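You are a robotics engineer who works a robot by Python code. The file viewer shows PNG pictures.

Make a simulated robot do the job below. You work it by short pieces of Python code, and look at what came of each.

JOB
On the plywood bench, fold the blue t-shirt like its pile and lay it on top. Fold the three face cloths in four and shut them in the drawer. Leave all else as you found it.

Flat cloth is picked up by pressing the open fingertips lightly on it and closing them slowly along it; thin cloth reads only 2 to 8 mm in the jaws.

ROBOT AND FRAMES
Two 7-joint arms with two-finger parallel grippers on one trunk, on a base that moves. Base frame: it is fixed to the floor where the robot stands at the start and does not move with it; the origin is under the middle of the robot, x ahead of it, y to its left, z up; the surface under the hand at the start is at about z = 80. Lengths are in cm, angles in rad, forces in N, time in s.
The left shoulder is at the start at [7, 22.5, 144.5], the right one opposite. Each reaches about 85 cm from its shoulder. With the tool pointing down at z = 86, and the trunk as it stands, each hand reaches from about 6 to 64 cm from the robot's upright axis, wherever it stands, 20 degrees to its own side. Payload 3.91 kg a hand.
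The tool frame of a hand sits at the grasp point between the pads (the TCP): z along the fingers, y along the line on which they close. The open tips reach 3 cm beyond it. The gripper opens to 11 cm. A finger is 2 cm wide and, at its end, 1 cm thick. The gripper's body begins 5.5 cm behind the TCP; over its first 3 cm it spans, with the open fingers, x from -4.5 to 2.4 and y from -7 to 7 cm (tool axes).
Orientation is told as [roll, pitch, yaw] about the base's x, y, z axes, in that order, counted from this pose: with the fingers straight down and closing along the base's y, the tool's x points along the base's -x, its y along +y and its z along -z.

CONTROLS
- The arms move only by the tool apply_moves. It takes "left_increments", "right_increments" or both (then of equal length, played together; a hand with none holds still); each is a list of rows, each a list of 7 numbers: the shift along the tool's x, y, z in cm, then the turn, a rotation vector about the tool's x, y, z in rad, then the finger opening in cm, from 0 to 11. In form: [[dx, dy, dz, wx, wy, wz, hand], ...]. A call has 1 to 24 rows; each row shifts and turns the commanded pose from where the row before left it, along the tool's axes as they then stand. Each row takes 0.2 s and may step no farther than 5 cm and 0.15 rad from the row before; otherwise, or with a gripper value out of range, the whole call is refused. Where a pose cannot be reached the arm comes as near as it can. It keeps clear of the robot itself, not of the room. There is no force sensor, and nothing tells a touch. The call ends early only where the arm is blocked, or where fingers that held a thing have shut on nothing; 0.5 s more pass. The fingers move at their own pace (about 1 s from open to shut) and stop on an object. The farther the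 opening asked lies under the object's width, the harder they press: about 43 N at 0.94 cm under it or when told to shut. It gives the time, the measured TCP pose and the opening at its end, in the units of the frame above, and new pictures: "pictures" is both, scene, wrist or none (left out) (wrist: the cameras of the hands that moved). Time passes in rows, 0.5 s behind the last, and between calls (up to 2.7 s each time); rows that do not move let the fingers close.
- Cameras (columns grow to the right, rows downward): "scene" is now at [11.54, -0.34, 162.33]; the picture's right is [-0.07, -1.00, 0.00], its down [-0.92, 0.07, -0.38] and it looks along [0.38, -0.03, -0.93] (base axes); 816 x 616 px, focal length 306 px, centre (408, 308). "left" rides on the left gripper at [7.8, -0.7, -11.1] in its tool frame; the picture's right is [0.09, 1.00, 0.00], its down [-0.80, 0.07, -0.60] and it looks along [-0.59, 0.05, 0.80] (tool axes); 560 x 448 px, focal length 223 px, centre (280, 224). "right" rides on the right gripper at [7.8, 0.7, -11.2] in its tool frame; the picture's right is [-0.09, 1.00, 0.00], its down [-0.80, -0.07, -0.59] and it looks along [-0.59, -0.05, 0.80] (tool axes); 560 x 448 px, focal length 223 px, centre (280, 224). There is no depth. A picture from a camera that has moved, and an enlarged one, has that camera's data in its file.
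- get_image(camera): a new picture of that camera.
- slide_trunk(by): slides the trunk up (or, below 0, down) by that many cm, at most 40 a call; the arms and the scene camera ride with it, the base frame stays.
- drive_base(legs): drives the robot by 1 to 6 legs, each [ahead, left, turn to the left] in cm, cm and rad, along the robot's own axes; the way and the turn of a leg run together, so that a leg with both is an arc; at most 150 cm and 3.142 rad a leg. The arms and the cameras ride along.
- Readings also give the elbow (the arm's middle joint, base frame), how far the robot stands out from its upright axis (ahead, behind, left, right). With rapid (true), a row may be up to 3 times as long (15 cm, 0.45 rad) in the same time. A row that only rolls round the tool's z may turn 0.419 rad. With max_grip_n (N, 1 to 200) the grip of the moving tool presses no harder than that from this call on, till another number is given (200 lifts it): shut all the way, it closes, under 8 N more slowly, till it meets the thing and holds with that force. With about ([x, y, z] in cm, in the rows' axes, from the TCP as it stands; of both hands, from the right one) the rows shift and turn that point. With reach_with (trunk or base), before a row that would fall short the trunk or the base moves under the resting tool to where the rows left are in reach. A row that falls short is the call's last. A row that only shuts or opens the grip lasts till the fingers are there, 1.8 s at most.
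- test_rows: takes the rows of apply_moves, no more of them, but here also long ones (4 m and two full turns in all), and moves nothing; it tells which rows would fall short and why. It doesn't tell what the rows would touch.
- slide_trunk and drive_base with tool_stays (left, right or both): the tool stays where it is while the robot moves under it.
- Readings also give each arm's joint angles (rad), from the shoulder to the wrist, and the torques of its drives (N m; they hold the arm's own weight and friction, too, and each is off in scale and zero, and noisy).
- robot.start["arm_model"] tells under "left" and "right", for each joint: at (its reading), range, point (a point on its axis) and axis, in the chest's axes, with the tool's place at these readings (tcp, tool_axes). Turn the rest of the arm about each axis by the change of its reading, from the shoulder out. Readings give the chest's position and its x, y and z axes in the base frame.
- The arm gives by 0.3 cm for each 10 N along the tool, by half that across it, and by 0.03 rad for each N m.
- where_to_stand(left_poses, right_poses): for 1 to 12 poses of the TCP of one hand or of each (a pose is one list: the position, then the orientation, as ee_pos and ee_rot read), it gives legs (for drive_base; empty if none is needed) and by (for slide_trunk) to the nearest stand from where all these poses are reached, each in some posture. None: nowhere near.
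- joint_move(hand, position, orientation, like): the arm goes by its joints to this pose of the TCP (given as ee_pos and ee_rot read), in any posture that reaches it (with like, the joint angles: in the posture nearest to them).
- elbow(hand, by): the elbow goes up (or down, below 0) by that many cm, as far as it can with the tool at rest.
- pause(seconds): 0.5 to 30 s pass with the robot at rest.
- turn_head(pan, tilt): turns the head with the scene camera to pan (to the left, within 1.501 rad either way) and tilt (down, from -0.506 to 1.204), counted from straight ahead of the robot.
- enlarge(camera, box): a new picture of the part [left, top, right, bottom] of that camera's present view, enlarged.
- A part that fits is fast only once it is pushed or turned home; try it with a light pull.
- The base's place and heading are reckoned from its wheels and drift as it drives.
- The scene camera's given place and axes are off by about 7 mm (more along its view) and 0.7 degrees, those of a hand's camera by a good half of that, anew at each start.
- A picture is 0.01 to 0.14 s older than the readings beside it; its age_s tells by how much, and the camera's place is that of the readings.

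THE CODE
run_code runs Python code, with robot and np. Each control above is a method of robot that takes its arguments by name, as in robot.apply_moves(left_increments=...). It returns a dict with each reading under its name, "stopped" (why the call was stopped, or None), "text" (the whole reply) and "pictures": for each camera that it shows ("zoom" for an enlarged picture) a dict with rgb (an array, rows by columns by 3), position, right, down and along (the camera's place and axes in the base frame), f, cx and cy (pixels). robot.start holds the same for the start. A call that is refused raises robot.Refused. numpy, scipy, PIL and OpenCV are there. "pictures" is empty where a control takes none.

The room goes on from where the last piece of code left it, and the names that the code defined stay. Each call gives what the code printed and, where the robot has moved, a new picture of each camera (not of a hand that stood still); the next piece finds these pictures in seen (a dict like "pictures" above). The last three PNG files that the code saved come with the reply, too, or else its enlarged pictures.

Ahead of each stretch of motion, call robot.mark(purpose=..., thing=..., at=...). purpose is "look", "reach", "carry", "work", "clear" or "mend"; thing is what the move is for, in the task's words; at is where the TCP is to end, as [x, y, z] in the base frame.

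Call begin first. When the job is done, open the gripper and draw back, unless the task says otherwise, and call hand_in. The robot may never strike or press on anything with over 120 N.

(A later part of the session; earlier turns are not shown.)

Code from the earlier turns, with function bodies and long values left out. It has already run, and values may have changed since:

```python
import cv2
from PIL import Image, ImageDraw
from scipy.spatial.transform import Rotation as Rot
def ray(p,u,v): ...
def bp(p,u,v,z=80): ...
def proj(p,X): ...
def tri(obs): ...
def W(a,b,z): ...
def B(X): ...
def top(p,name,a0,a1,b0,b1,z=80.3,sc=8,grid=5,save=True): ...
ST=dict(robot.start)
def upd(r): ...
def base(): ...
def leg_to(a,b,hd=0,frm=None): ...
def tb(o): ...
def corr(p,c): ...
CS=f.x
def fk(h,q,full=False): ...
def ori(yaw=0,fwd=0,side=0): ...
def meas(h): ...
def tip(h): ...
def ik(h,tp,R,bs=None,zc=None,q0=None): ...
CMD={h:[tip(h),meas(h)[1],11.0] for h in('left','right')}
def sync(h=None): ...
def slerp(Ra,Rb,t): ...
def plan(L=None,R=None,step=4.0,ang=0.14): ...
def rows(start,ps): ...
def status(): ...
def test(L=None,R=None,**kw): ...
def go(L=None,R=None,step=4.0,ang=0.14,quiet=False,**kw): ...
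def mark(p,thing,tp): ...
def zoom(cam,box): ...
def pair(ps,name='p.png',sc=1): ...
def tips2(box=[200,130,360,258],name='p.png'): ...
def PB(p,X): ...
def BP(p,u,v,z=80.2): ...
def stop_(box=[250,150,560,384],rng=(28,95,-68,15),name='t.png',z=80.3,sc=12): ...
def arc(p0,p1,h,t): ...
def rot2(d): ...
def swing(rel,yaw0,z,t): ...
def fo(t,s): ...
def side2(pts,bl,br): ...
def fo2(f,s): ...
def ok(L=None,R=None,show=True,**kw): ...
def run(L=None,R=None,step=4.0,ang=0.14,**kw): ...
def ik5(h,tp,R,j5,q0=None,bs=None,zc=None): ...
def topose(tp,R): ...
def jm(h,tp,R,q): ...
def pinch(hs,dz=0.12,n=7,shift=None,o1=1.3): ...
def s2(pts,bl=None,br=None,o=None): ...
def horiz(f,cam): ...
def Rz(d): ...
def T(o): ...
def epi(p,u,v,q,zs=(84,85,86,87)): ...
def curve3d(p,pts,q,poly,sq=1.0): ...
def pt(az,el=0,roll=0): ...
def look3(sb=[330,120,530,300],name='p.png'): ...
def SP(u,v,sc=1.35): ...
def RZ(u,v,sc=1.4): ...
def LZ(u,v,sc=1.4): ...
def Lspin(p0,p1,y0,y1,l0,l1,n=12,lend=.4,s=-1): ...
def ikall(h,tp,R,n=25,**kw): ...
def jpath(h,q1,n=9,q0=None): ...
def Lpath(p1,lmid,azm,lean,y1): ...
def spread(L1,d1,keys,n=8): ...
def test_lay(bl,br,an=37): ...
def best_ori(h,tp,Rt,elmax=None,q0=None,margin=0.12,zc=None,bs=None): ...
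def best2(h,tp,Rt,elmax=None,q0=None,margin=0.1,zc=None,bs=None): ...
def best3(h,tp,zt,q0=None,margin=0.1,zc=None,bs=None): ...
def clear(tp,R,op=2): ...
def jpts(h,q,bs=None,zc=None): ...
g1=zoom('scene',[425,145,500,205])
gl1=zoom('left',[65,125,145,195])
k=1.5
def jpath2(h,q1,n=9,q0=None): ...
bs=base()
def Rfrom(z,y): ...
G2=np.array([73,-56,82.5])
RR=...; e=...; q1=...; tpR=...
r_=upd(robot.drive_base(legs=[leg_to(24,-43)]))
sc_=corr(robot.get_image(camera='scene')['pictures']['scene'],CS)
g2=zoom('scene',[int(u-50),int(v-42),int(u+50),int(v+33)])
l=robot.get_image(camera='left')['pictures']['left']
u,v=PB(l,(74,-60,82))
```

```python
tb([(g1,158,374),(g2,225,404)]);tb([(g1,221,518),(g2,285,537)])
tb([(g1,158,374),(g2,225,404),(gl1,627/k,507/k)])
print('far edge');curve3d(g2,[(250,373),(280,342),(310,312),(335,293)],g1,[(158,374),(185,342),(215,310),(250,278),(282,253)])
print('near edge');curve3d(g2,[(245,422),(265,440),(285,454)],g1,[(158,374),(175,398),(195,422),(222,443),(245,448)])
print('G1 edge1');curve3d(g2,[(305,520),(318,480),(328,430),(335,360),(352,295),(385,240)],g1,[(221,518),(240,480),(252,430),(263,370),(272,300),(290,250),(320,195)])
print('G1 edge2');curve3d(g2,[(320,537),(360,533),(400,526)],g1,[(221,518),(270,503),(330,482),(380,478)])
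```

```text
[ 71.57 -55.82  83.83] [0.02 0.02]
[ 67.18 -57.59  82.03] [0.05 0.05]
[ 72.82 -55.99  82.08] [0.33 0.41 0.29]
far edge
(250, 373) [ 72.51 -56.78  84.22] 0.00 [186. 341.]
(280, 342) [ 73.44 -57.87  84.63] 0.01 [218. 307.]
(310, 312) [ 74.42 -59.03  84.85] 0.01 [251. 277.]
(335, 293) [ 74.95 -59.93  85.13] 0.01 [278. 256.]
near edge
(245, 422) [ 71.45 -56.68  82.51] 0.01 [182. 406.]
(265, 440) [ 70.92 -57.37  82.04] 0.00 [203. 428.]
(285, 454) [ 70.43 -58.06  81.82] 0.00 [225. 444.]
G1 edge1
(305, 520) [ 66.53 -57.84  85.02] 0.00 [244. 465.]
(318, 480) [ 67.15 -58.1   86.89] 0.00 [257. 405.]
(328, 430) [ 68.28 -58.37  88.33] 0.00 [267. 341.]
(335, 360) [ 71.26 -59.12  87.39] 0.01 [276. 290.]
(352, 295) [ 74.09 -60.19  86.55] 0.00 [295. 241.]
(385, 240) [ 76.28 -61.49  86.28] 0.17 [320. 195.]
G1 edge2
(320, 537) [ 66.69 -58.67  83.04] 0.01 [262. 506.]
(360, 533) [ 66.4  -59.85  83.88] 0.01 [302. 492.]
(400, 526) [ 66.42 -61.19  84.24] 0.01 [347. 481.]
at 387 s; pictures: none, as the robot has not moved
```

```python
G2=np.array([71.6,-55.8,83.8])
for zt in [(0.05,-0.74,-0.67),(0.15,-0.73,-0.66),(0.25,-0.72,-0.64)]:
  for sgn in (1,-1):
    RG=Rfrom(zt,sgn*np.array([-.8,-.4,.44]));e1=np.array([.62,-.75,.25]);sx=np.sign(RG[:,0]@e1)
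    g=G2+1.8*RG[:,2]+1.0*sx*RG[:,0]
    print(zt,sgn,'x',RG[:,0],g,clear(g,RG,2.6),ok(L=[(g-14*RG[:,2]+[0,0,2],RG,2.6),(g,RG,2.6)]),ik('left',g,RG))
```

```text
19 rows: left hand would fall short: row 9, 10, 11, 12, 13, 14 (row 9: joint 5, 7 at its end (1 is at the shoulder); short by 1.9 cm and 0.14 rad; another posture of the arm reaches the last pose; with reach_with the robot looks for a place from which the rows are in reach)
(0.05, -0.74, -0.67) 1 x [ 0.6  -0.52  0.61] [ 72.29 -57.65  83.21] (np.float64(83.23), np.float64(81.64)) False (array([ 0.54, -0.35,  0.41,  0.3 , -0.47, -0.77,  2.37]), 0.01172169484427848)
(0.05, -0.74, -0.67) -1 x [-0.6   0.52 -0.61] [ 72.29 -57.65  83.21] (np.float64(84.52), np.float64(81.64)) True (array([ 0.79, -0.15, -1.69,  0.35, -0.42,  0.47,  1.15]), 0.019671195001566055)
20 rows: left hand would fall short: row 11, 14, 15, 16 (row 11: joint 5, 7 at its end (1 is at the shoulder); short by 1.7 cm and 0.14 rad; another posture of the arm reaches the last pose; with reach_with the robot looks for a place from which the rows are in reach)
(0.15, -0.73, -0.66) 1 x [ 0.59 -0.47  0.65] [ 72.47 -57.59  83.26] (np.float64(83.4), np.float64(81.77)) False (array([ 0.41, -0.34,  0.19,  0.48, -0.58, -0.64,  2.6 ]), 0.006068097199762259)
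(0.15, -0.73, -0.66) -1 x [-0.59  0.47 -0.65] [ 72.47 -57.59  83.26] (np.float64(84.77), np.float64(81.77)) True (array([ 0.66, -0.05, -1.27,  0.52, -0.52,  0.19,  0.8 ]), 0.010459651160836496)
20 rows: left hand would fall short: row 13, 14, 15, 16 (row 13: the arm would meet the robot's body; short by 0.3 cm and 0.017 rad; another posture of the arm reaches the last pose; with reach_with the robot looks for a place from which the rows are in reach)
(0.25, -0.72, -0.64) 1 x [ 0.59 -0.41  0.69] [ 72.64 -57.52  83.34] (np.float64(83.42), np.float64(81.9)) False (array([ 0.3 , -0.32,  0.07,  0.61, -0.58, -0.53,  2.7 ]), 0.004201362821955124)
(0.25, -0.72, -0.64) -1 x [-0.59  0.41 -0.69] [ 72.64 -57.52  83.34] (np.float64(84.88), np.float64(81.9)) True (array([ 0.55,  0.01, -1.16,  0.67, -0.43,  0.07,  0.73]), 0.0065313987204299664)
at 387 s; pictures: scene
```

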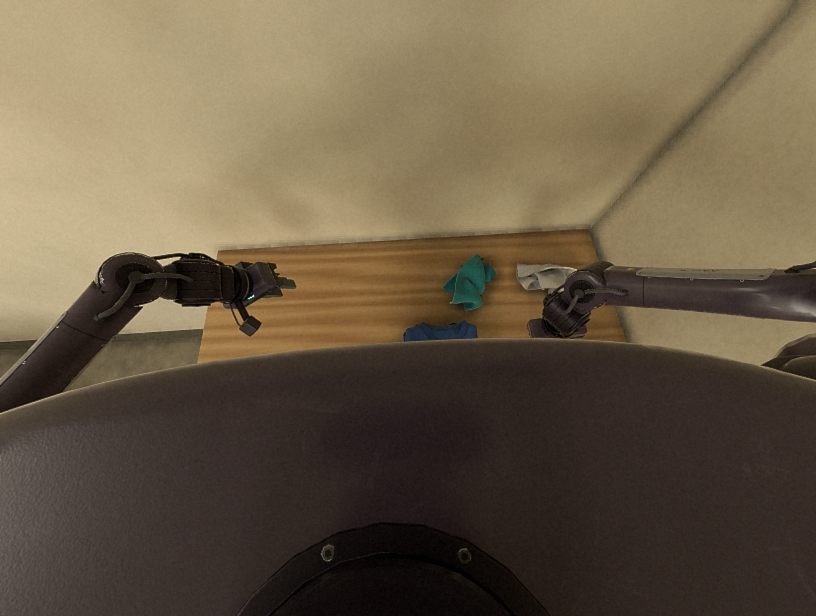

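```python
RG=Rfrom((0.05,-0.74,-0.67),[.8,.4,-.44]);g=G2+1.8*RG[:,2]-1.0*RG[:,0]
mark('reach','green face cloth',g)
run(L=[(g-13*RG[:,2]+[0,0,2],RG,2.6),(g-5.5*RG[:,2],RG,2.6,3)])
l=robot.get_image(camera='left')['pictures']['left'];a=zoom('left',[190,80,390,240])
g3=zoom('scene',[415,239,515,314]);Image.fromarray(g3['rgb']).save('s.png');Image.fromarray(a['rgb']).resize((840,672)).save('p.png')
print(PB(a,G2)*1.5,PB(a,g)*1.5)
```

```text
left tip [ 72.03 -53.6   86.91] err [ 0.02 -0.03  0.01] rot err 0.003 open 2.65 q [ 0.59  0.09 -0.94  0.76 -0.83 -0.03  0.62] tq [14.87 -2.23  3.55  7.33 -0.17  1.24 -0.02]
right tip [ 53.8  -80.92  86.  ] err [-0.06 -0.12 -0.04] rot err 0.002 open 2.58 q [ 0.96  1.11 -1.92  1.74 -0.85 -0.62  2.14] tq [ 6.58  4.13  3.59  2.56 -0.12 -0.26 -0.02]
base [ 23.65 -42.97   0.01] chest z 144.37 t 390.1
[383.08 343.11] [378.59 356.86]
at 390 s; pictures: scene, left, s.png, p.png
```

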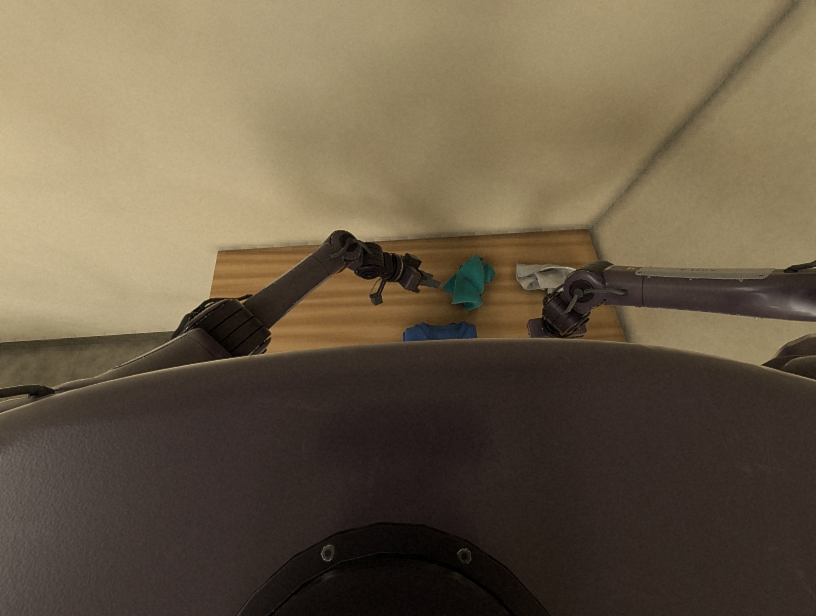

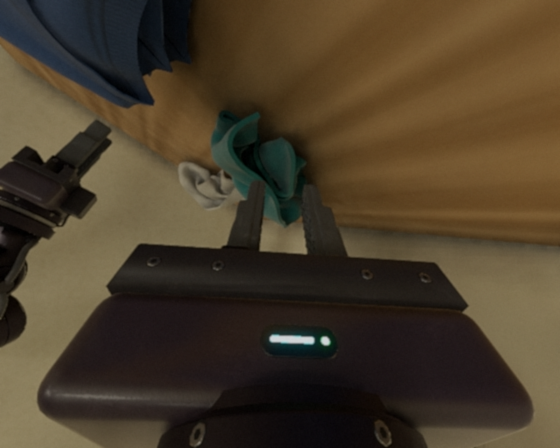

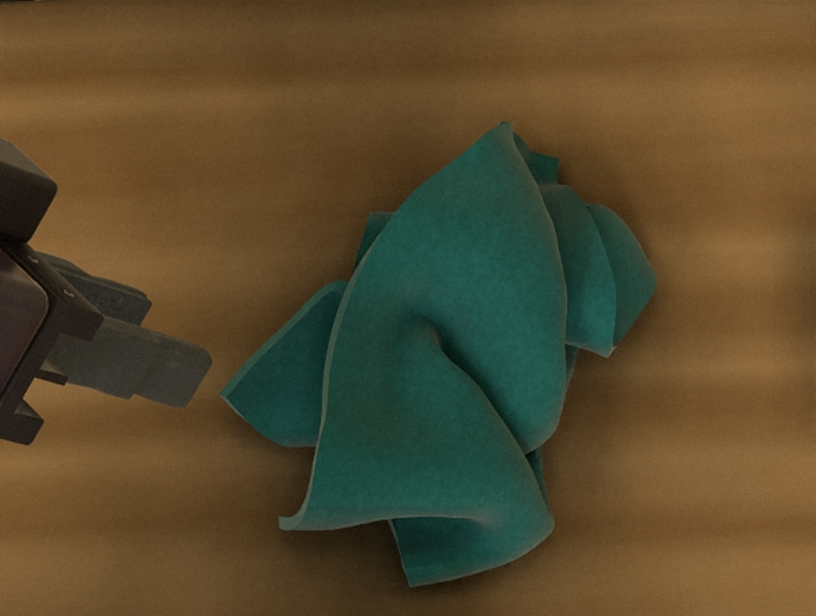

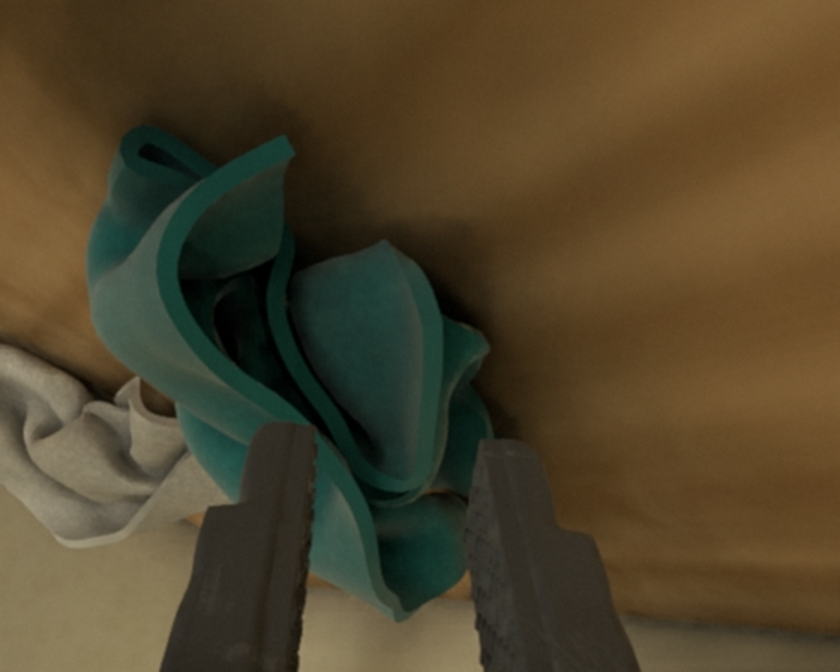

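```python
a2=zoom('left',[250,120,330,210]);Image.fromarray(a2['rgb']).resize((1000,int(1000*a2['rgb'].shape[0]/a2['rgb'].shape[1]))).save('p.png');print(a2['rgb'].shape)
band=[(385,243),(410,265),(428,295),(435,320),(432,380),(425,450),(400,485)]
curve3d(g3,[(221,396),(245,368),(275,337),(305,305),(330,284),(243,416),(263,434),(283,446)],a,band,1.5)
```

```text
(448, 560, 3)
(221, 396) [ 72.15 -56.08  82.3 ] 0.00 [430. 303.]
(245, 368) [ 73.07 -57.01  82.56] 0.01 [434. 350.]
(275, 337) [ 74.03 -58.15  82.93] 0.00 [430. 398.]
(305, 305) [ 74.99 -59.28  83.37] 0.01 [426. 441.]
(330, 284) [ 75.31 -60.09  84.24] 0.00 [403. 481.]
(243, 416) [ 71.68 -56.9   81.5 ] 0.01 [412. 268.]
(263, 434) [ 71.14 -57.6   81.07] 0.00 [386. 244.]
(283, 446) [ 71.11 -58.37  80.52] 0.23 [385. 243.]
at 390 s; pictures: p.png
```

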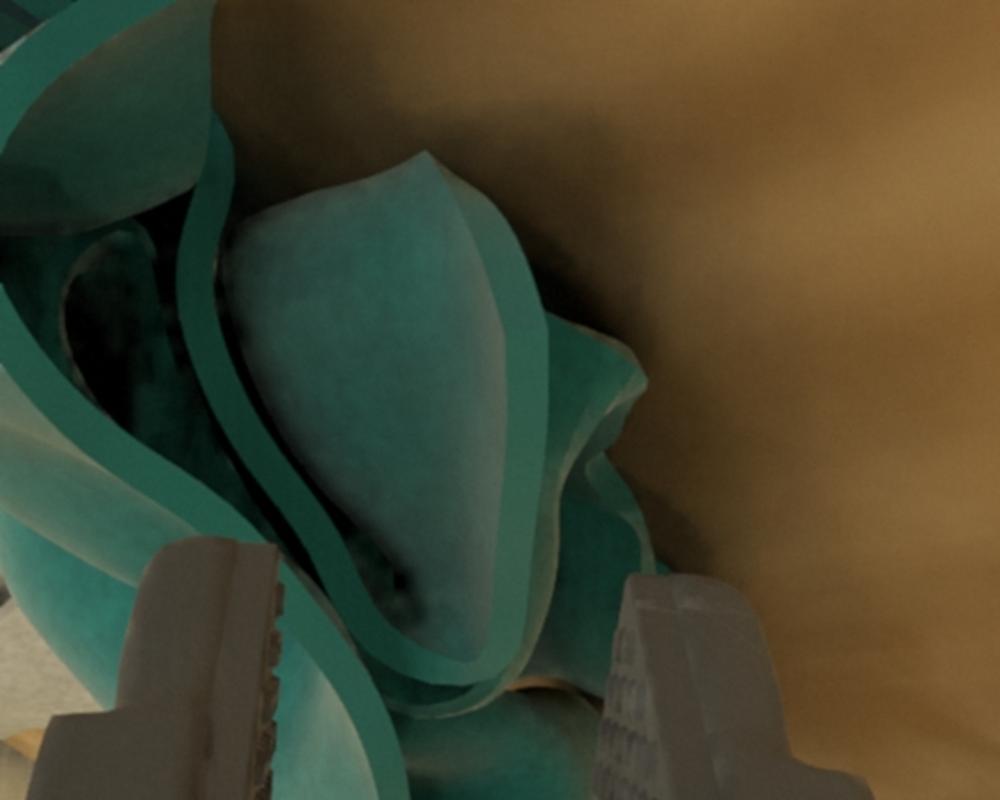

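```python
g=np.array([72.9,-58.5,82.0]);print(clear(g,RG,2.2))
run(L=[((72.7,-55.6,84.2),RG,2.2,2),(g,RG,2.2,3)])
a=zoom('left',[220,120,360,232]);g3=zoom('scene',[415,239,515,314]);pair([a,cv2.resize(g3['rgb'],(594,448))],'p.png',1.35)
```

```text
(np.float64(83.31), np.float64(80.51))
5 rows: left hand would fall short: row 4 (row 4: the arm would meet the robot's body; short by 0.9 cm and 0.0 rad; the last pose is in reach with the trunk moved by -10.0 cm; with reach_with the robot looks for a place from which the rows are in reach)
Traceback (most recent call last):
  File "code159", line 2, in <module>
    run(L=[((72.7,-55.6,84.2),RG,2.2,2),(g,RG,2.2,3)])
    ~~~^^^^^^^^^^^^^^^^^^^^^^^^^^^^^^^^^^^^^^^^^^^^^^^
  File "code41", line 9, in run
    if not ok(L,R,step=step,ang=ang): raise RuntimeError('not in reach, nothing moved')
                                      ^^^^^^^^^^^^^^^^^^^^^^^^^^^^^^^^^^^^^^^^^^^^^^^^^
RuntimeError: not in reach, nothing moved
at 390 s; pictures: scene
```

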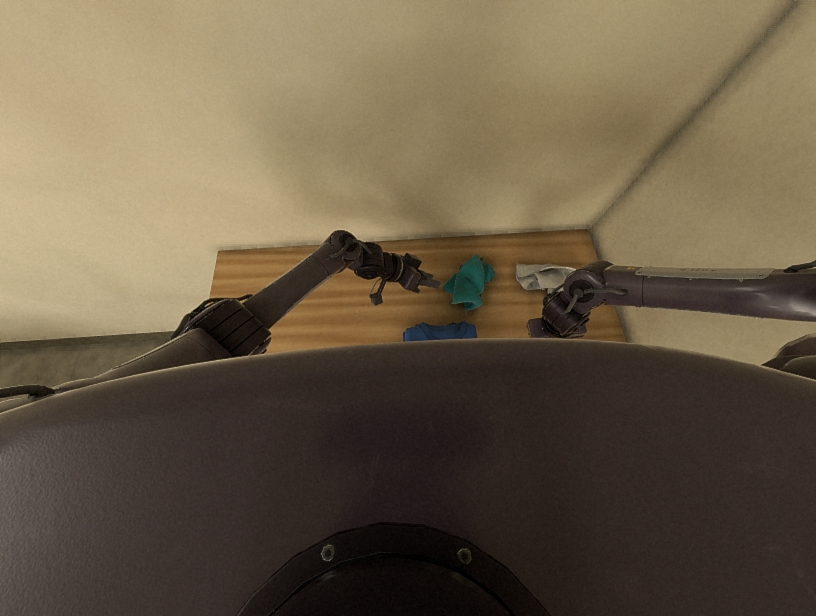

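```python
for zt in [(0.12,-0.72,-0.68),(0.18,-0.72,-0.67),(0.24,-0.72,-0.65)]:
    RG2=Rfrom(zt,[.78,.42,-.46]);way=[((72.55,-55.6,84.2),RG2,2.2,2),(g,RG2,2.2,3)]
    good=ok(L=way);print(zt,good,clear(g,RG2,2.2),RG2[:,1])
    if good: break
if good:
    go(L=way)
    a=zoom('left',[220,120,360,232]);g3=zoom('scene',[415,239,515,314]);pair([a,cv2.resize(g3['rgb'],(594,448))],'p.png',1.35)
```

```text
(0.12, -0.72, -0.68) True (np.float64(83.57), np.float64(80.56)) [ 0.77  0.5  -0.39]
left tip [ 72.85 -58.36  81.97] err [-0.05  0.14 -0.03] rot err 0.004 open 2.35 q [ 0.77 -0.15 -1.76  0.38 -0.29  0.4   1.28] tq [14.78 -3.85  3.27  2.97  1.06  0.89 -0.14]
right tip [ 53.77 -80.9   86.02] err [-0.08 -0.1  -0.02] rot err 0.002 open 2.58 q [ 0.96  1.11 -1.92  1.74 -0.85 -0.62  2.14] tq [ 6.53  3.87  3.7   2.7  -0.11 -0.18 -0.07]
base [ 23.65 -42.97   0.01] chest z 144.39 t 393.5
at 393 s; pictures: scene, left, p.png
```

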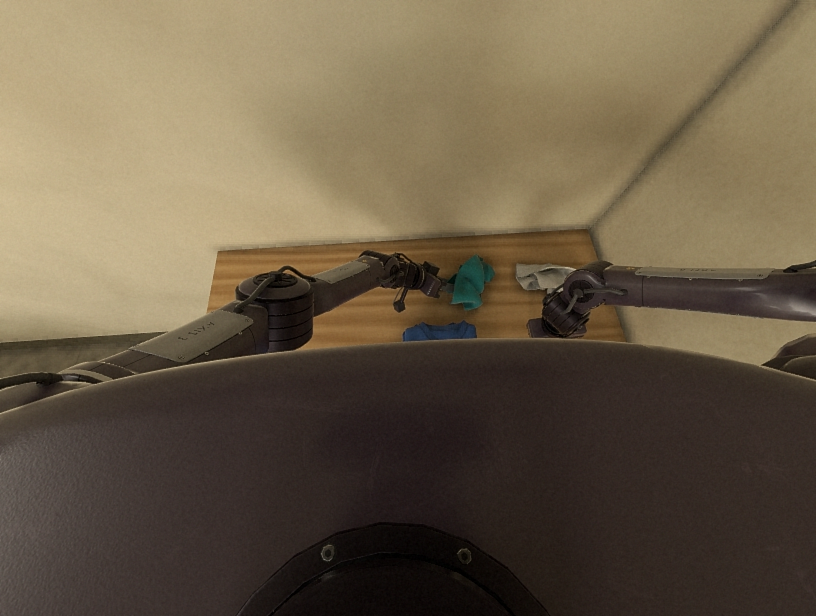

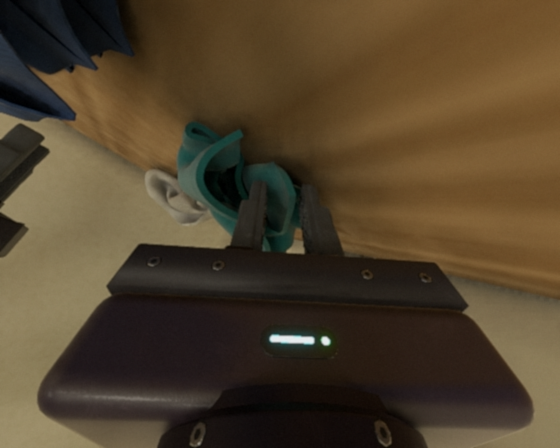

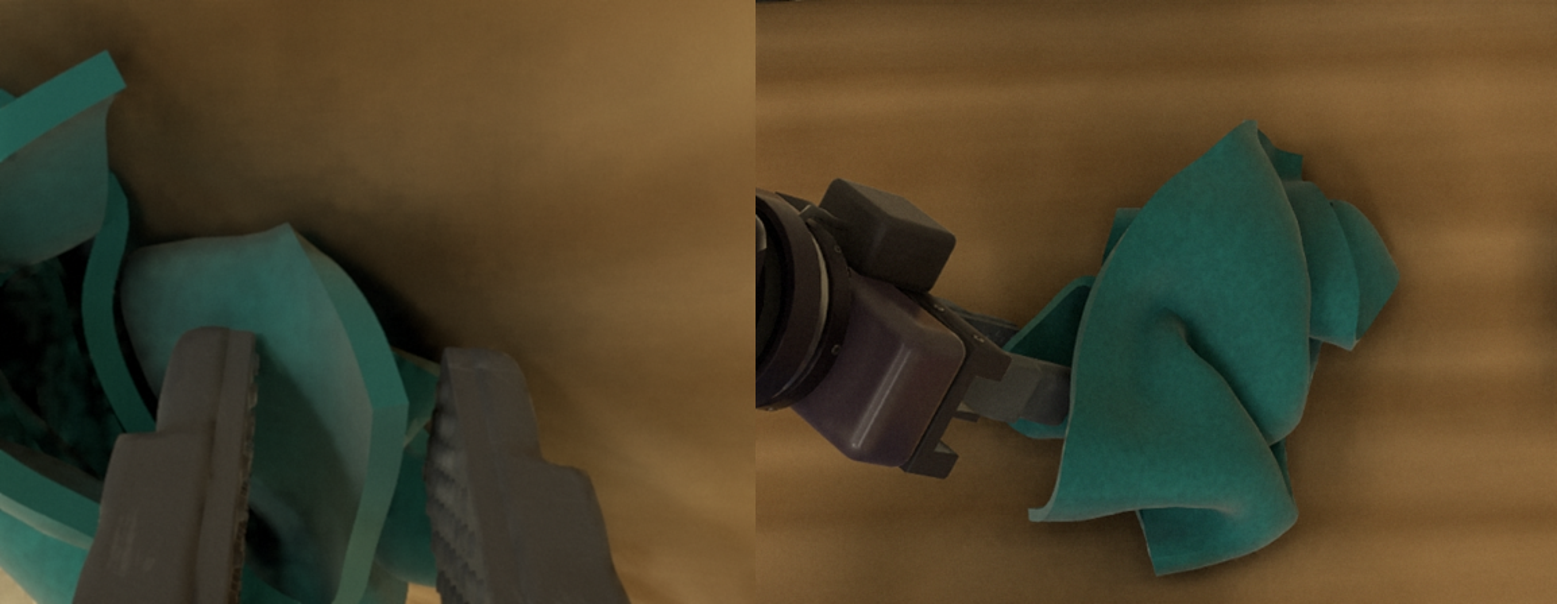

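```python
go(L=[(None,None,0,1)])
a=zoom('left',[220,120,360,232]);Image.fromarray(a['rgb']).save('p.png')
for fw in (25,35):
    WL=[((72.3,-55,88),ori(-15,12,-30),0),((72,-49,98),ori(35,fw-5,-18),0),((74,-42,109),ori(75,fw,-10),0),((77,-37,120),ori(95,fw,-5),0)]
    print(ok(L=WL))
    q=None
    for w in WL: q,e=ik('left',w[0],w[1],q0=q);print(q,round(e,2))
```

```text
left tip [ 72.86 -58.38  81.97] err [-0.04  0.12 -0.03] rot err 0.004 open 0.27 q [ 0.77 -0.15 -1.76  0.37 -0.29  0.4   1.28] tq [15.34 -3.67  2.88  3.14  1.11  0.93 -0.1 ]
right tip [ 53.78 -80.89  86.02] err [-0.08 -0.09 -0.02] rot err 0.002 open 2.58 q [ 0.96  1.11 -1.92  1.74 -0.85 -0.62  2.14] tq [ 6.6   3.94  3.46  2.47 -0.07 -0.15 -0.08]
base [ 23.65 -42.97   0.01] chest z 144.39 t 394.2
21 rows: left hand would fall short: row 18 (row 18: the arm would meet the robot's body; short by 2.7 cm and 0.07 rad; another posture of the arm reaches the last pose; with reach_with the robot looks for a place from which the rows are in reach)
False
[ 0.84  0.15 -1.55  1.06 -0.56 -0.26  1.84] 0.0
[ 0.7   0.33 -1.17  1.54 -0.89 -0.83  2.7 ] 0.0
[ 0.17 -0.09 -0.31  1.85 -0.9  -1.57  2.51] 0.0
[ 0.32 -0.31 -0.13  1.93 -0.72 -1.93  2.45] 0.0
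True
[ 0.84  0.15 -1.55  1.06 -0.56 -0.26  1.84] 0.0
[ 0.6   0.4  -1.23  1.66 -0.48 -0.95  2.41] 0.0
[ 0.22  0.27 -0.64  1.96 -0.48 -1.36  2.52] 0.0
[ 0.25 -0.01 -0.36  2.06 -0.38 -1.71  2.39] 0.0
at 394 s; pictures: scene, left, p.png
```

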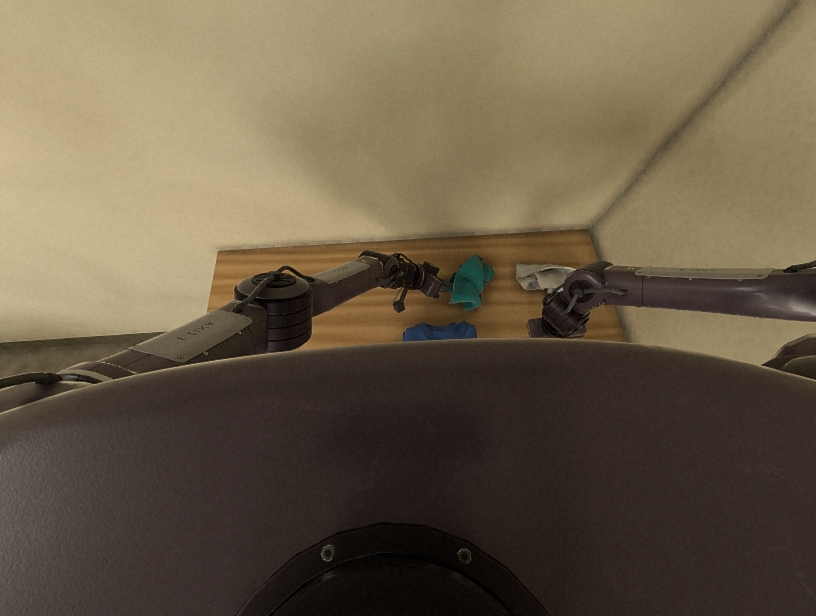

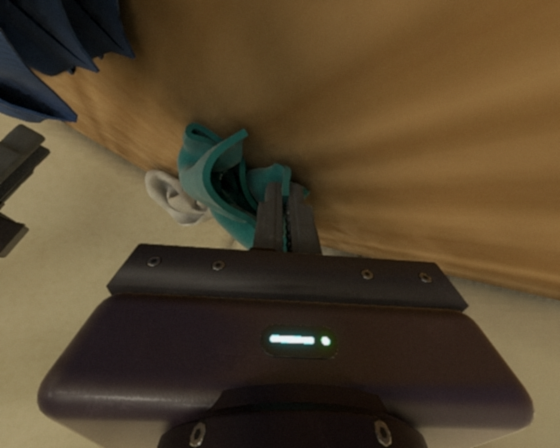

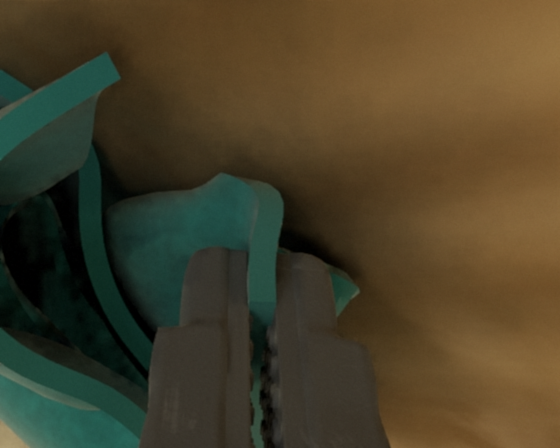

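```python
mark('carry','green face cloth',(77,-37,120))
pR=CMD['right'][0].copy()
WR=[(pR+[0,1,2],None,2.4),(pR+[1,3,5],None,2.4),(pR+[2,5,8],None,2.4),(pR+[2,6,9],None,2.4)]
run(WL,WR,step=3.0)
print('elbow R',B(ST['right_elbow']))
s_,l,r=look3([330,190,490,310]);pair([l,r],'p.png',1.4)
```

```text
left tip [ 76.97 -36.94 119.98] err [-0.03  0.06 -0.02] rot err 0.008 open 0.27 q [ 0.25 -0.04 -0.34  2.07 -0.46 -1.73  2.43] tq [11.3  -2.54  0.27  8.12  0.41  0.98 -0.07]
right tip [ 55.74 -74.73  95.07] err [-0.11  0.07  0.03] rot err 0.003 open 2.58 q [ 1.1   1.07 -1.79  1.98 -1.28 -0.62  2.5 ] tq [ 7.12  2.41  4.5   2.78 -0.25 -0.08 -0.05]
base [ 23.65 -42.97   0.01] chest z 144.35 t 400.0
elbow R [ 44.81 -90.64 136.7 ]
at 400 s; pictures: scene, right, left, s.png, p.png
```

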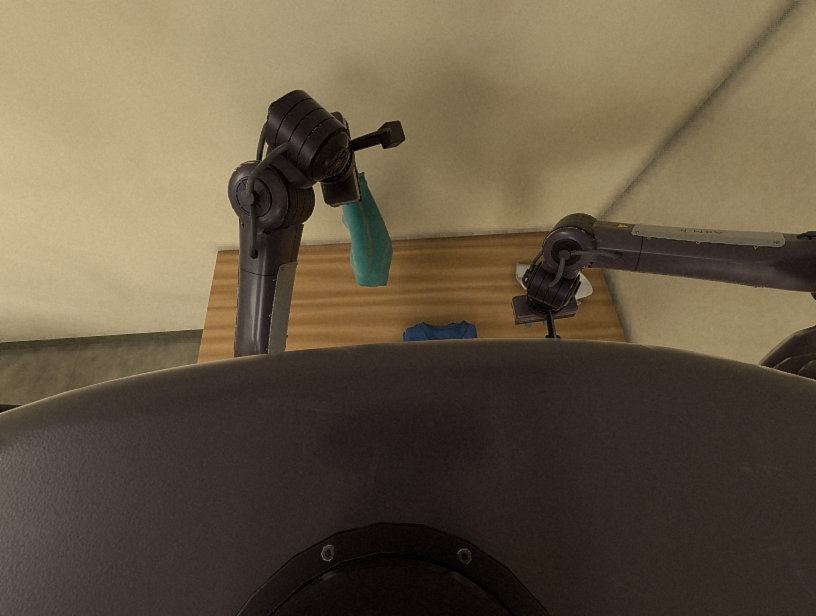

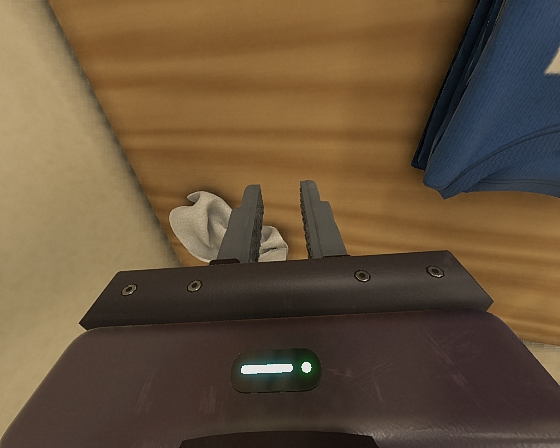

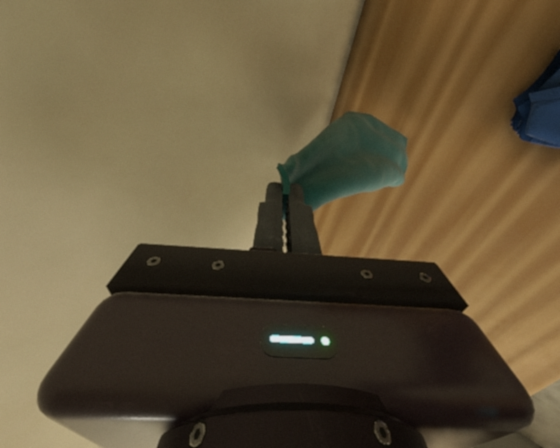

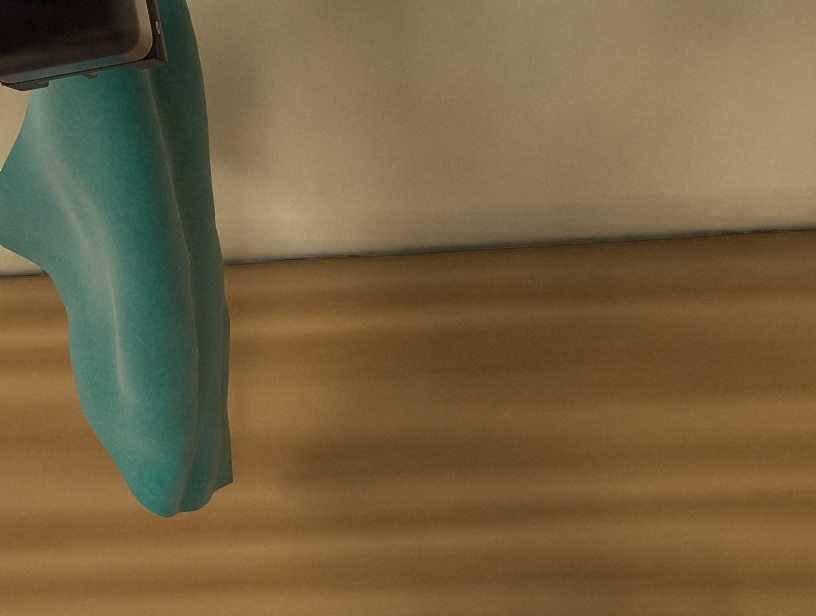

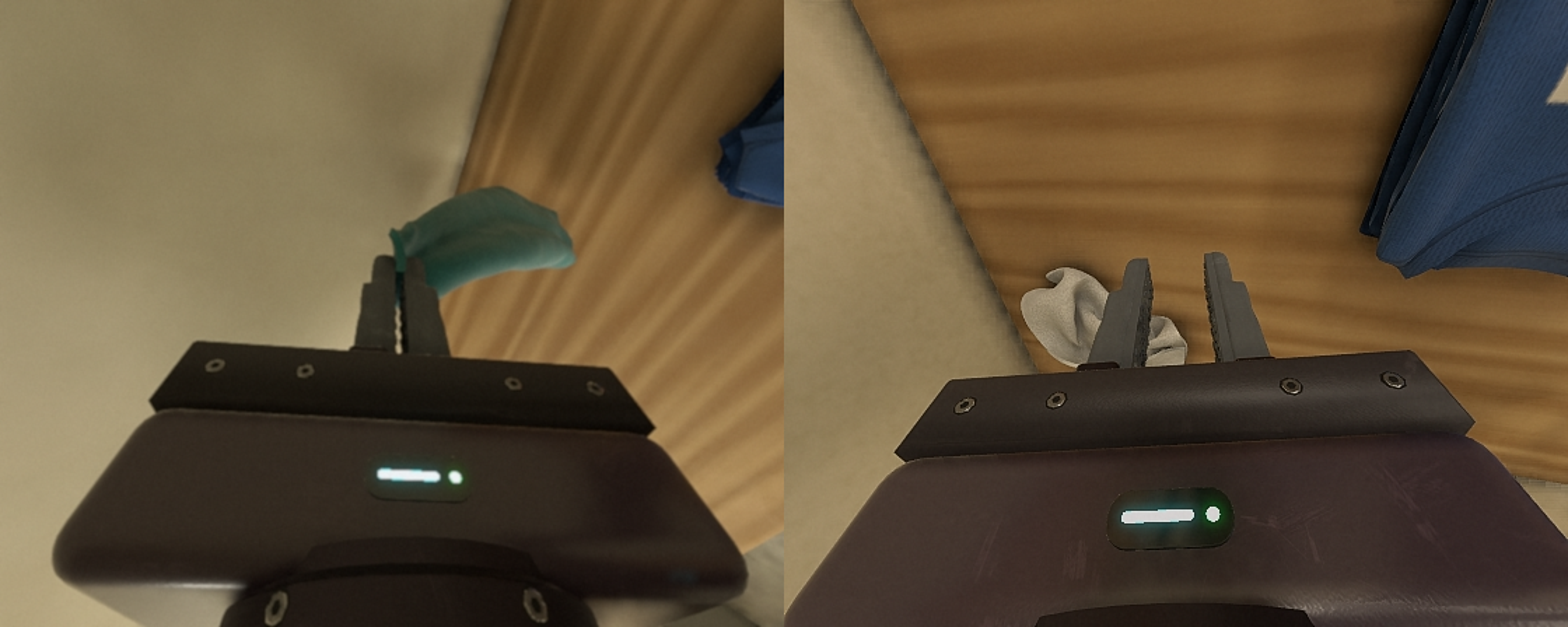

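```python
mark('carry','green face cloth',(50,-8,120))
r_=upd(robot.drive_base(legs=[leg_to(-3,-14)]));sync();status();print(r_.get('stopped'),'elbow',B(ST['right_elbow']))
s_,l,r=look3([290,170,450,290]);a=zoom('left',[250,90,430,234]);Image.fromarray(a['rgb']).resize((840,672)).save('p.png')
```

```text
left tip [ 50.5   -8.19 120.01] err [0. 0. 0.] rot err 0.000 open 0.27 q [ 0.25 -0.03 -0.34  2.07 -0.46 -1.73  2.44] tq [11.26 -2.28  0.02  7.6   0.56  1.02  0.03]
right tip [ 29.11 -45.92  95.11] err [0. 0. 0.] rot err 0.000 open 2.58 q [ 1.1   1.07 -1.79  1.98 -1.28 -0.62  2.49] tq [ 7.14  2.73  4.45  2.72 -0.13  0.04 -0.14]
base [ -3.15 -14.07  -0.  ] chest z 144.35 t 403.5
None elbow [ 18.06 -61.83 136.7 ]
at 404 s; pictures: scene, right, left, s.png, p.png
```

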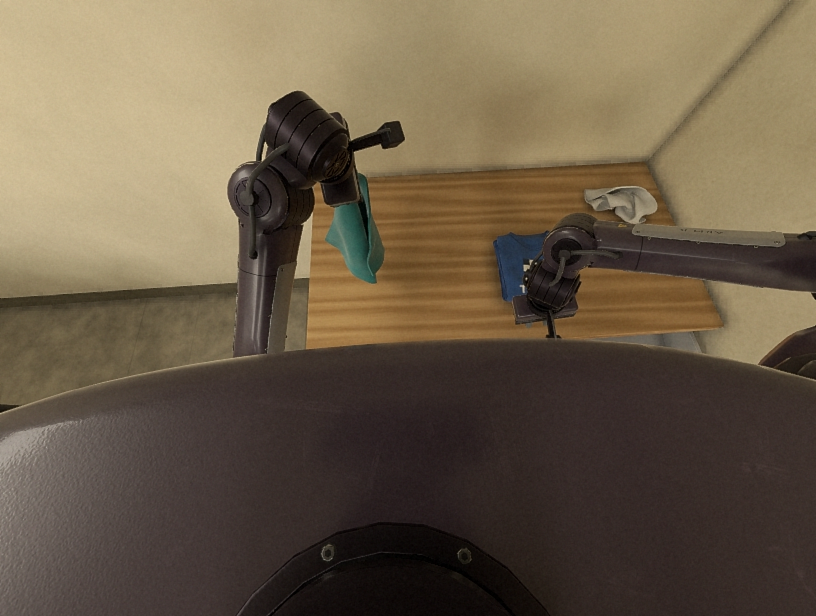

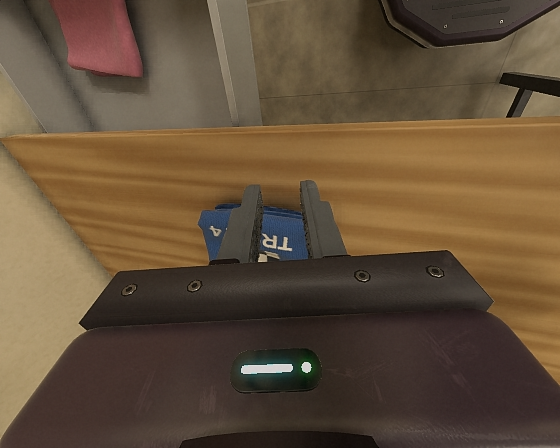

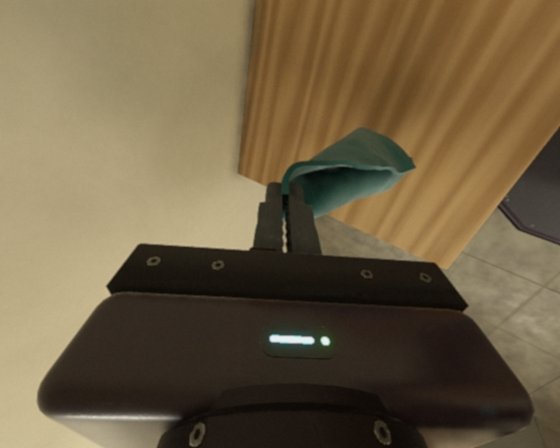

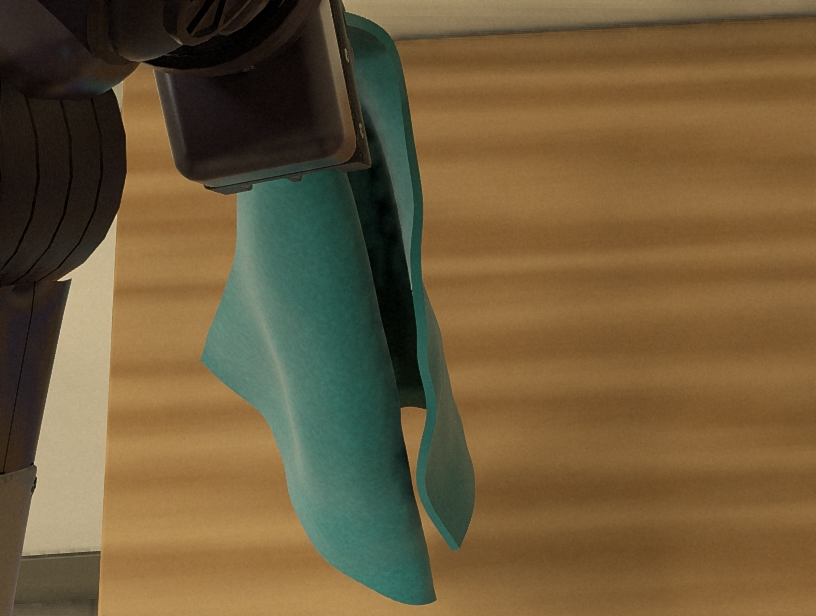

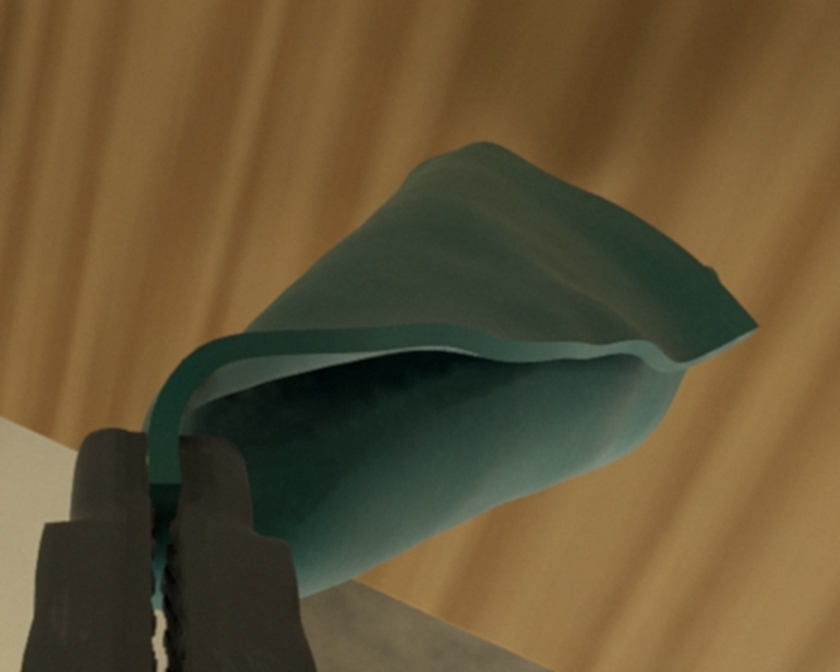

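```python
s_=zoom('scene',[290,170,450,290]);a=zoom('left',[250,90,430,234]);Image.fromarray(s_['rgb']).save('s.png');Image.fromarray(a['rgb']).resize((840,672)).save('p.png');print(ST['time'])
```

```text
403.5
at 407 s; pictures: s.png, p.png
```

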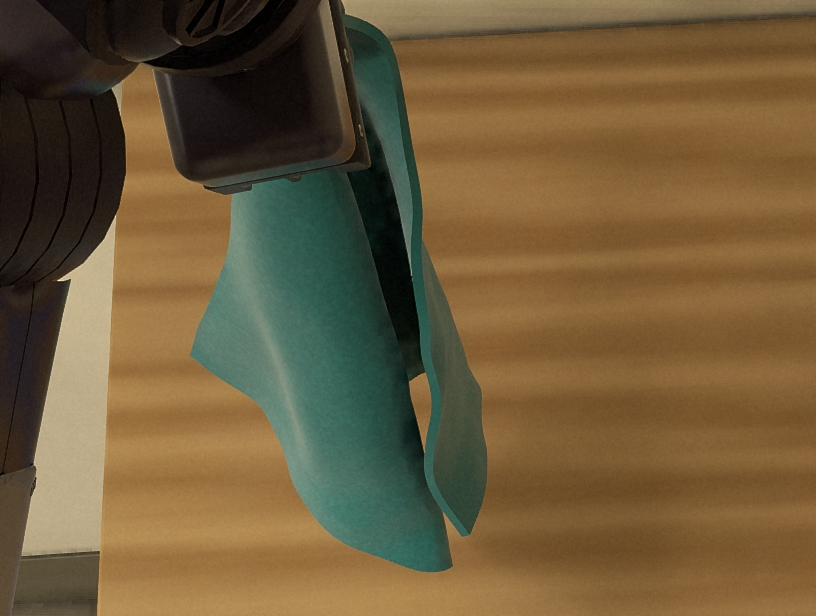

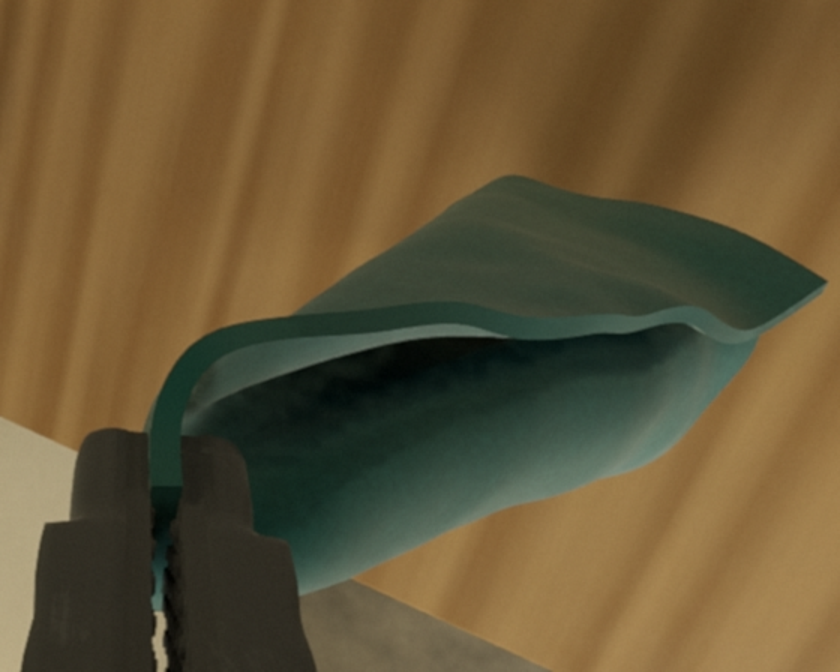

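```python
tb([(s_,467,534),(a,826/1.5,285/1.5)])
curve3d(s_,[(445,510),(430,460),(434,400),(424,320),(417,220)],a,[(826,285),(790,312),(745,337),(690,313),(620,325),(540,332),(450,312),(300,325),(220,345)],1.5)
curve3d(s_,[(480,500),(487,450),(482,400),(455,320)],a,[(826,285),(770,248),(700,215),(620,198),(560,188),(510,176),(470,200)],1.5)
```

```text
[ 43.3  -11.19  96.75] [0.26 0.26]
(445, 510) [ 44.25 -10.01  97.53] 0.01 [762. 328.]
(430, 460) [47.01 -9.39 97.53] 0.00 [655. 319.]
(434, 400) [ 46.67 -10.12 103.11] 0.01 [643. 321.]
(424, 320) [ 47.5  -10.22 107.81] 0.01 [570. 329.]
(417, 220) [ 49.51 -10.39 111.63] 0.01 [431. 314.]
(480, 500) [ 43.42 -11.77  99.71] 0.00 [821. 282.]
(487, 450) [ 44.47 -12.31 102.25] 0.00 [782. 256.]
(482, 400) [ 51.83 -11.91  94.99] 0.00 [554. 186.]
(455, 320) [ 52.79 -11.24 100.38] 0.17 [470. 200.]
at 407 s; pictures: none, as the robot has not moved
```

```python
C2=np.array([43.3,-11.2,96.8])
for az in (0,12,25):
    RC=pt(az,-25);pre=C2-6*RC[:,2]-1.1*RC[:,0]
    print(az,pre,ok(R=[(pre,RC,2.8)]))
    q1,e=ik('right',pre,RC,q0=[-0.2,0.1,-0.2,1.8,0,-0.4,0.3]);print(q1,round(e,2))
    qs=ikall('right',pre,RC,n=12);print(qs)
```

```text
0 [ 38.33 -11.2  100.33] True
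[-0.55 -0.22 -0.71  1.72  0.68 -0.   -0.31] 0.0
[[-0.03  0.13 -1.3   1.61  1.26 -0.41  0.1 ]
 [-0.66 -0.35 -0.59  1.73  0.5   0.06 -0.44]
 [ 1.2   0.02 -2.42  1.75  0.21 -1.69  2.21]
 [-0.59 -0.26 -0.67  1.72  0.62  0.02 -0.35]
 [-0.63 -0.31 -0.63  1.73  0.56  0.05 -0.4 ]
 [-0.66 -0.35 -0.59  1.73  0.5   0.06 -0.44]
 [-0.56 -0.23 -0.7   1.72  0.66  0.01 -0.33]
 [ 1.13  0.07 -2.24  1.74 -0.39 -1.69  2.63]
 [-0.63 -0.31 -0.62  1.73  0.55  0.05 -0.4 ]
 [-0.34 -0.02 -0.96  1.67  0.97 -0.16 -0.11]
 [-0.11  0.11 -1.22  1.63  1.2  -0.35  0.05]]
12 [ 38.44 -12.23 100.33] True
[-0.55 -0.03 -0.66  1.84  0.47 -0.15 -0.26] 0.0
[[-0.31  0.2  -0.94  1.81  0.76 -0.27 -0.03]
 [-0.74 -0.35 -0.4   1.86  0.11 -0.09 -0.53]
 [ 1.21 -0.09 -2.34  1.71 -1.39 -1.58 -2.64]
 [-0.39  0.14 -0.86  1.82  0.68 -0.23 -0.09]
 [ 0.08  0.38 -1.41  1.77  1.09 -0.5   0.24]
 [-0.32  0.2  -0.94  1.81  0.76 -0.27 -0.03]
 [-0.4   0.14 -0.84  1.82  0.67 -0.23 -0.1 ]
 [-0.46  0.07 -0.77  1.83  0.59 -0.19 -0.16]
 [-0.74 -0.35 -0.4   1.86  0.11 -0.09 -0.53]
 [-0.18  0.29 -1.1   1.8   0.88 -0.34  0.07]
 [ 1.35 -0.03 -2.46  1.83 -0.56 -1.55  2.95]
 [-0.6  -0.11 -0.59  1.85  0.38 -0.13 -0.33]]
25 [ 38.79 -13.3  100.33] True
[-0.51  0.16 -0.56  1.92  0.18 -0.26 -0.12] 0.0
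[[-0.65 -0.15 -0.32  1.92 -0.1  -0.25 -0.37]
 [-0.35  0.36 -0.78  1.91  0.39 -0.3   0.06]
 [-0.27  0.43 -0.88  1.9   0.46 -0.32  0.13]
 [-0.58  0.03 -0.45  1.92  0.06 -0.25 -0.23]
 [-0.26  0.43 -0.9   1.9   0.47 -0.32  0.14]
 [-0.22  0.46 -0.95  1.9   0.51 -0.33  0.17]
 [-0.38  0.32 -0.74  1.91  0.35 -0.29  0.03]
 [-0.54  0.1  -0.51  1.92  0.12 -0.25 -0.17]
 [-0.45  0.24 -0.65  1.91  0.26 -0.27 -0.05]
 [-0.63 -0.1  -0.36  1.92 -0.05 -0.25 -0.32]
 [-0.42  0.28 -0.69  1.91  0.3  -0.28 -0.01]]
at 412 s; pictures: scene
```

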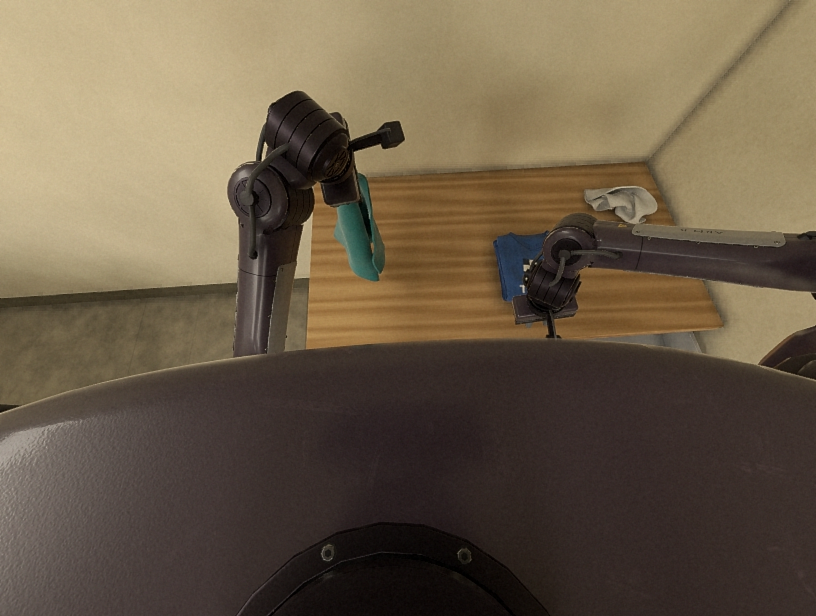

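```python
RC=pt(8,-25);pre=C2-8*RC[:,2]-1.1*RC[:,0]+[0,-0.5,0]
q1,e=ik('right',pre,RC,q0=[-0.3,0.2,-0.9,1.8,0.7,-0.3,0.0]);print(pre,q1,e);jpath2('right',q1,11)
print(jpts('left',ST['left_joint angles']))
```

```text
[ 36.58 -12.64 101.18] [-0.38  0.16 -0.96  1.84  0.85 -0.22 -0.1 ] 0.00031118148010877376
0.00 [ 28.69 -46.15  95.32] z [ 0.01 -0.26 -0.97] elbow [ 17.83 -62.15 136.76] wrist [ 28.55 -40.42 116.56]
0.10 [ 28.08 -36.23  92.23] z [ 0.02 -0.03 -1.  ] elbow [ 18.52 -60.56 133.59] wrist [ 27.67 -35.66 114.22]
0.20 [ 27.07 -26.06  91.1 ] z [ 0.03  0.22 -0.98] elbow [ 18.42 -58.78 130.19] wrist [ 26.39 -30.87 112.56]
0.30 [ 26.26 -16.45  92.01] z [ 0.06  0.45 -0.89] elbow [ 17.48 -56.82 126.75] wrist [ 24.92 -26.3  111.64]
0.40 [26.23 -8.22 94.63] z [ 0.12  0.64 -0.76] elbow [ 15.73 -54.7  123.49] wrist [ 23.5  -22.23 111.38]
0.50 [27.38 -2.14 98.23] z [ 0.23  0.76 -0.61] elbow [ 13.23 -52.44 120.58] wrist [ 22.28 -18.87 111.58]
0.60 [ 29.73   1.25 101.84] z [ 0.38  0.8  -0.46] elbow [ 10.06 -50.07 118.2 ] wrist [ 21.32 -16.39 111.95]
0.70 [ 32.83   1.66 104.44] z [ 0.56  0.75 -0.35] elbow [  6.36 -47.59 116.48] wrist [ 20.55 -14.87 112.2 ]
0.80 [ 35.78  -0.85 105.27] z [ 0.73  0.61 -0.31] elbow [  2.31 -45.04 115.54] wrist [ 19.75 -14.29 112.08]
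0.90 [ 37.42  -5.85 104.07] z [ 0.85  0.39 -0.34] elbow [ -1.92 -42.44 115.43] wrist [ 18.62 -14.54 111.48]
1.00 [ 36.58 -12.64 101.18] z [ 0.9   0.13 -0.42] elbow [ -6.14 -39.8  116.18] wrist [ 16.84 -15.43 110.47]
[[  3.89   1.34 144.4 ]
 [  3.9    8.34 144.4 ]
 [  6.14   8.04 135.69]
 [ 13.17   6.68 115.85]
 [ 33.81  -1.59 133.79]
 [ 37.27  -6.6  138.18]
 [ 40.42  -7.05 133.7 ]]
at 412 s; pictures: none, as the robot has not moved
```

```python
mark('reach','green face cloth',C2)
run(R=[(pre,RC,2.6)])
s_,l,r=look3([300,200,420,290]);a=zoom('left',[280,100,440,228]);b=zoom('right',[190,70,370,250]);pair([a,b],'p.png',1.4)
```

```text
left tip [ 50.56  -8.16 119.99] err [ 0.06  0.04 -0.02] rot err 0.002 open 0.27 q [ 0.25 -0.03 -0.34  2.08 -0.46 -1.73  2.44] tq [11.27 -2.6  -0.14  8.11  0.5   0.89  0.  ]
right tip [ 36.57 -12.58 101.18] err [-0.01  0.06  0.01] rot err 0.004 open 2.58 q [ 1.29  0.04 -2.43  1.9  -0.32 -1.68  2.68] tq [ 8.47 -0.54  4.2   3.39  0.47 -0.88 -0.03]
base [ -3.15 -14.07  -0.  ] chest z 144.34 t 415.0
at 416 s; pictures: scene, right, s.png, p.png
```

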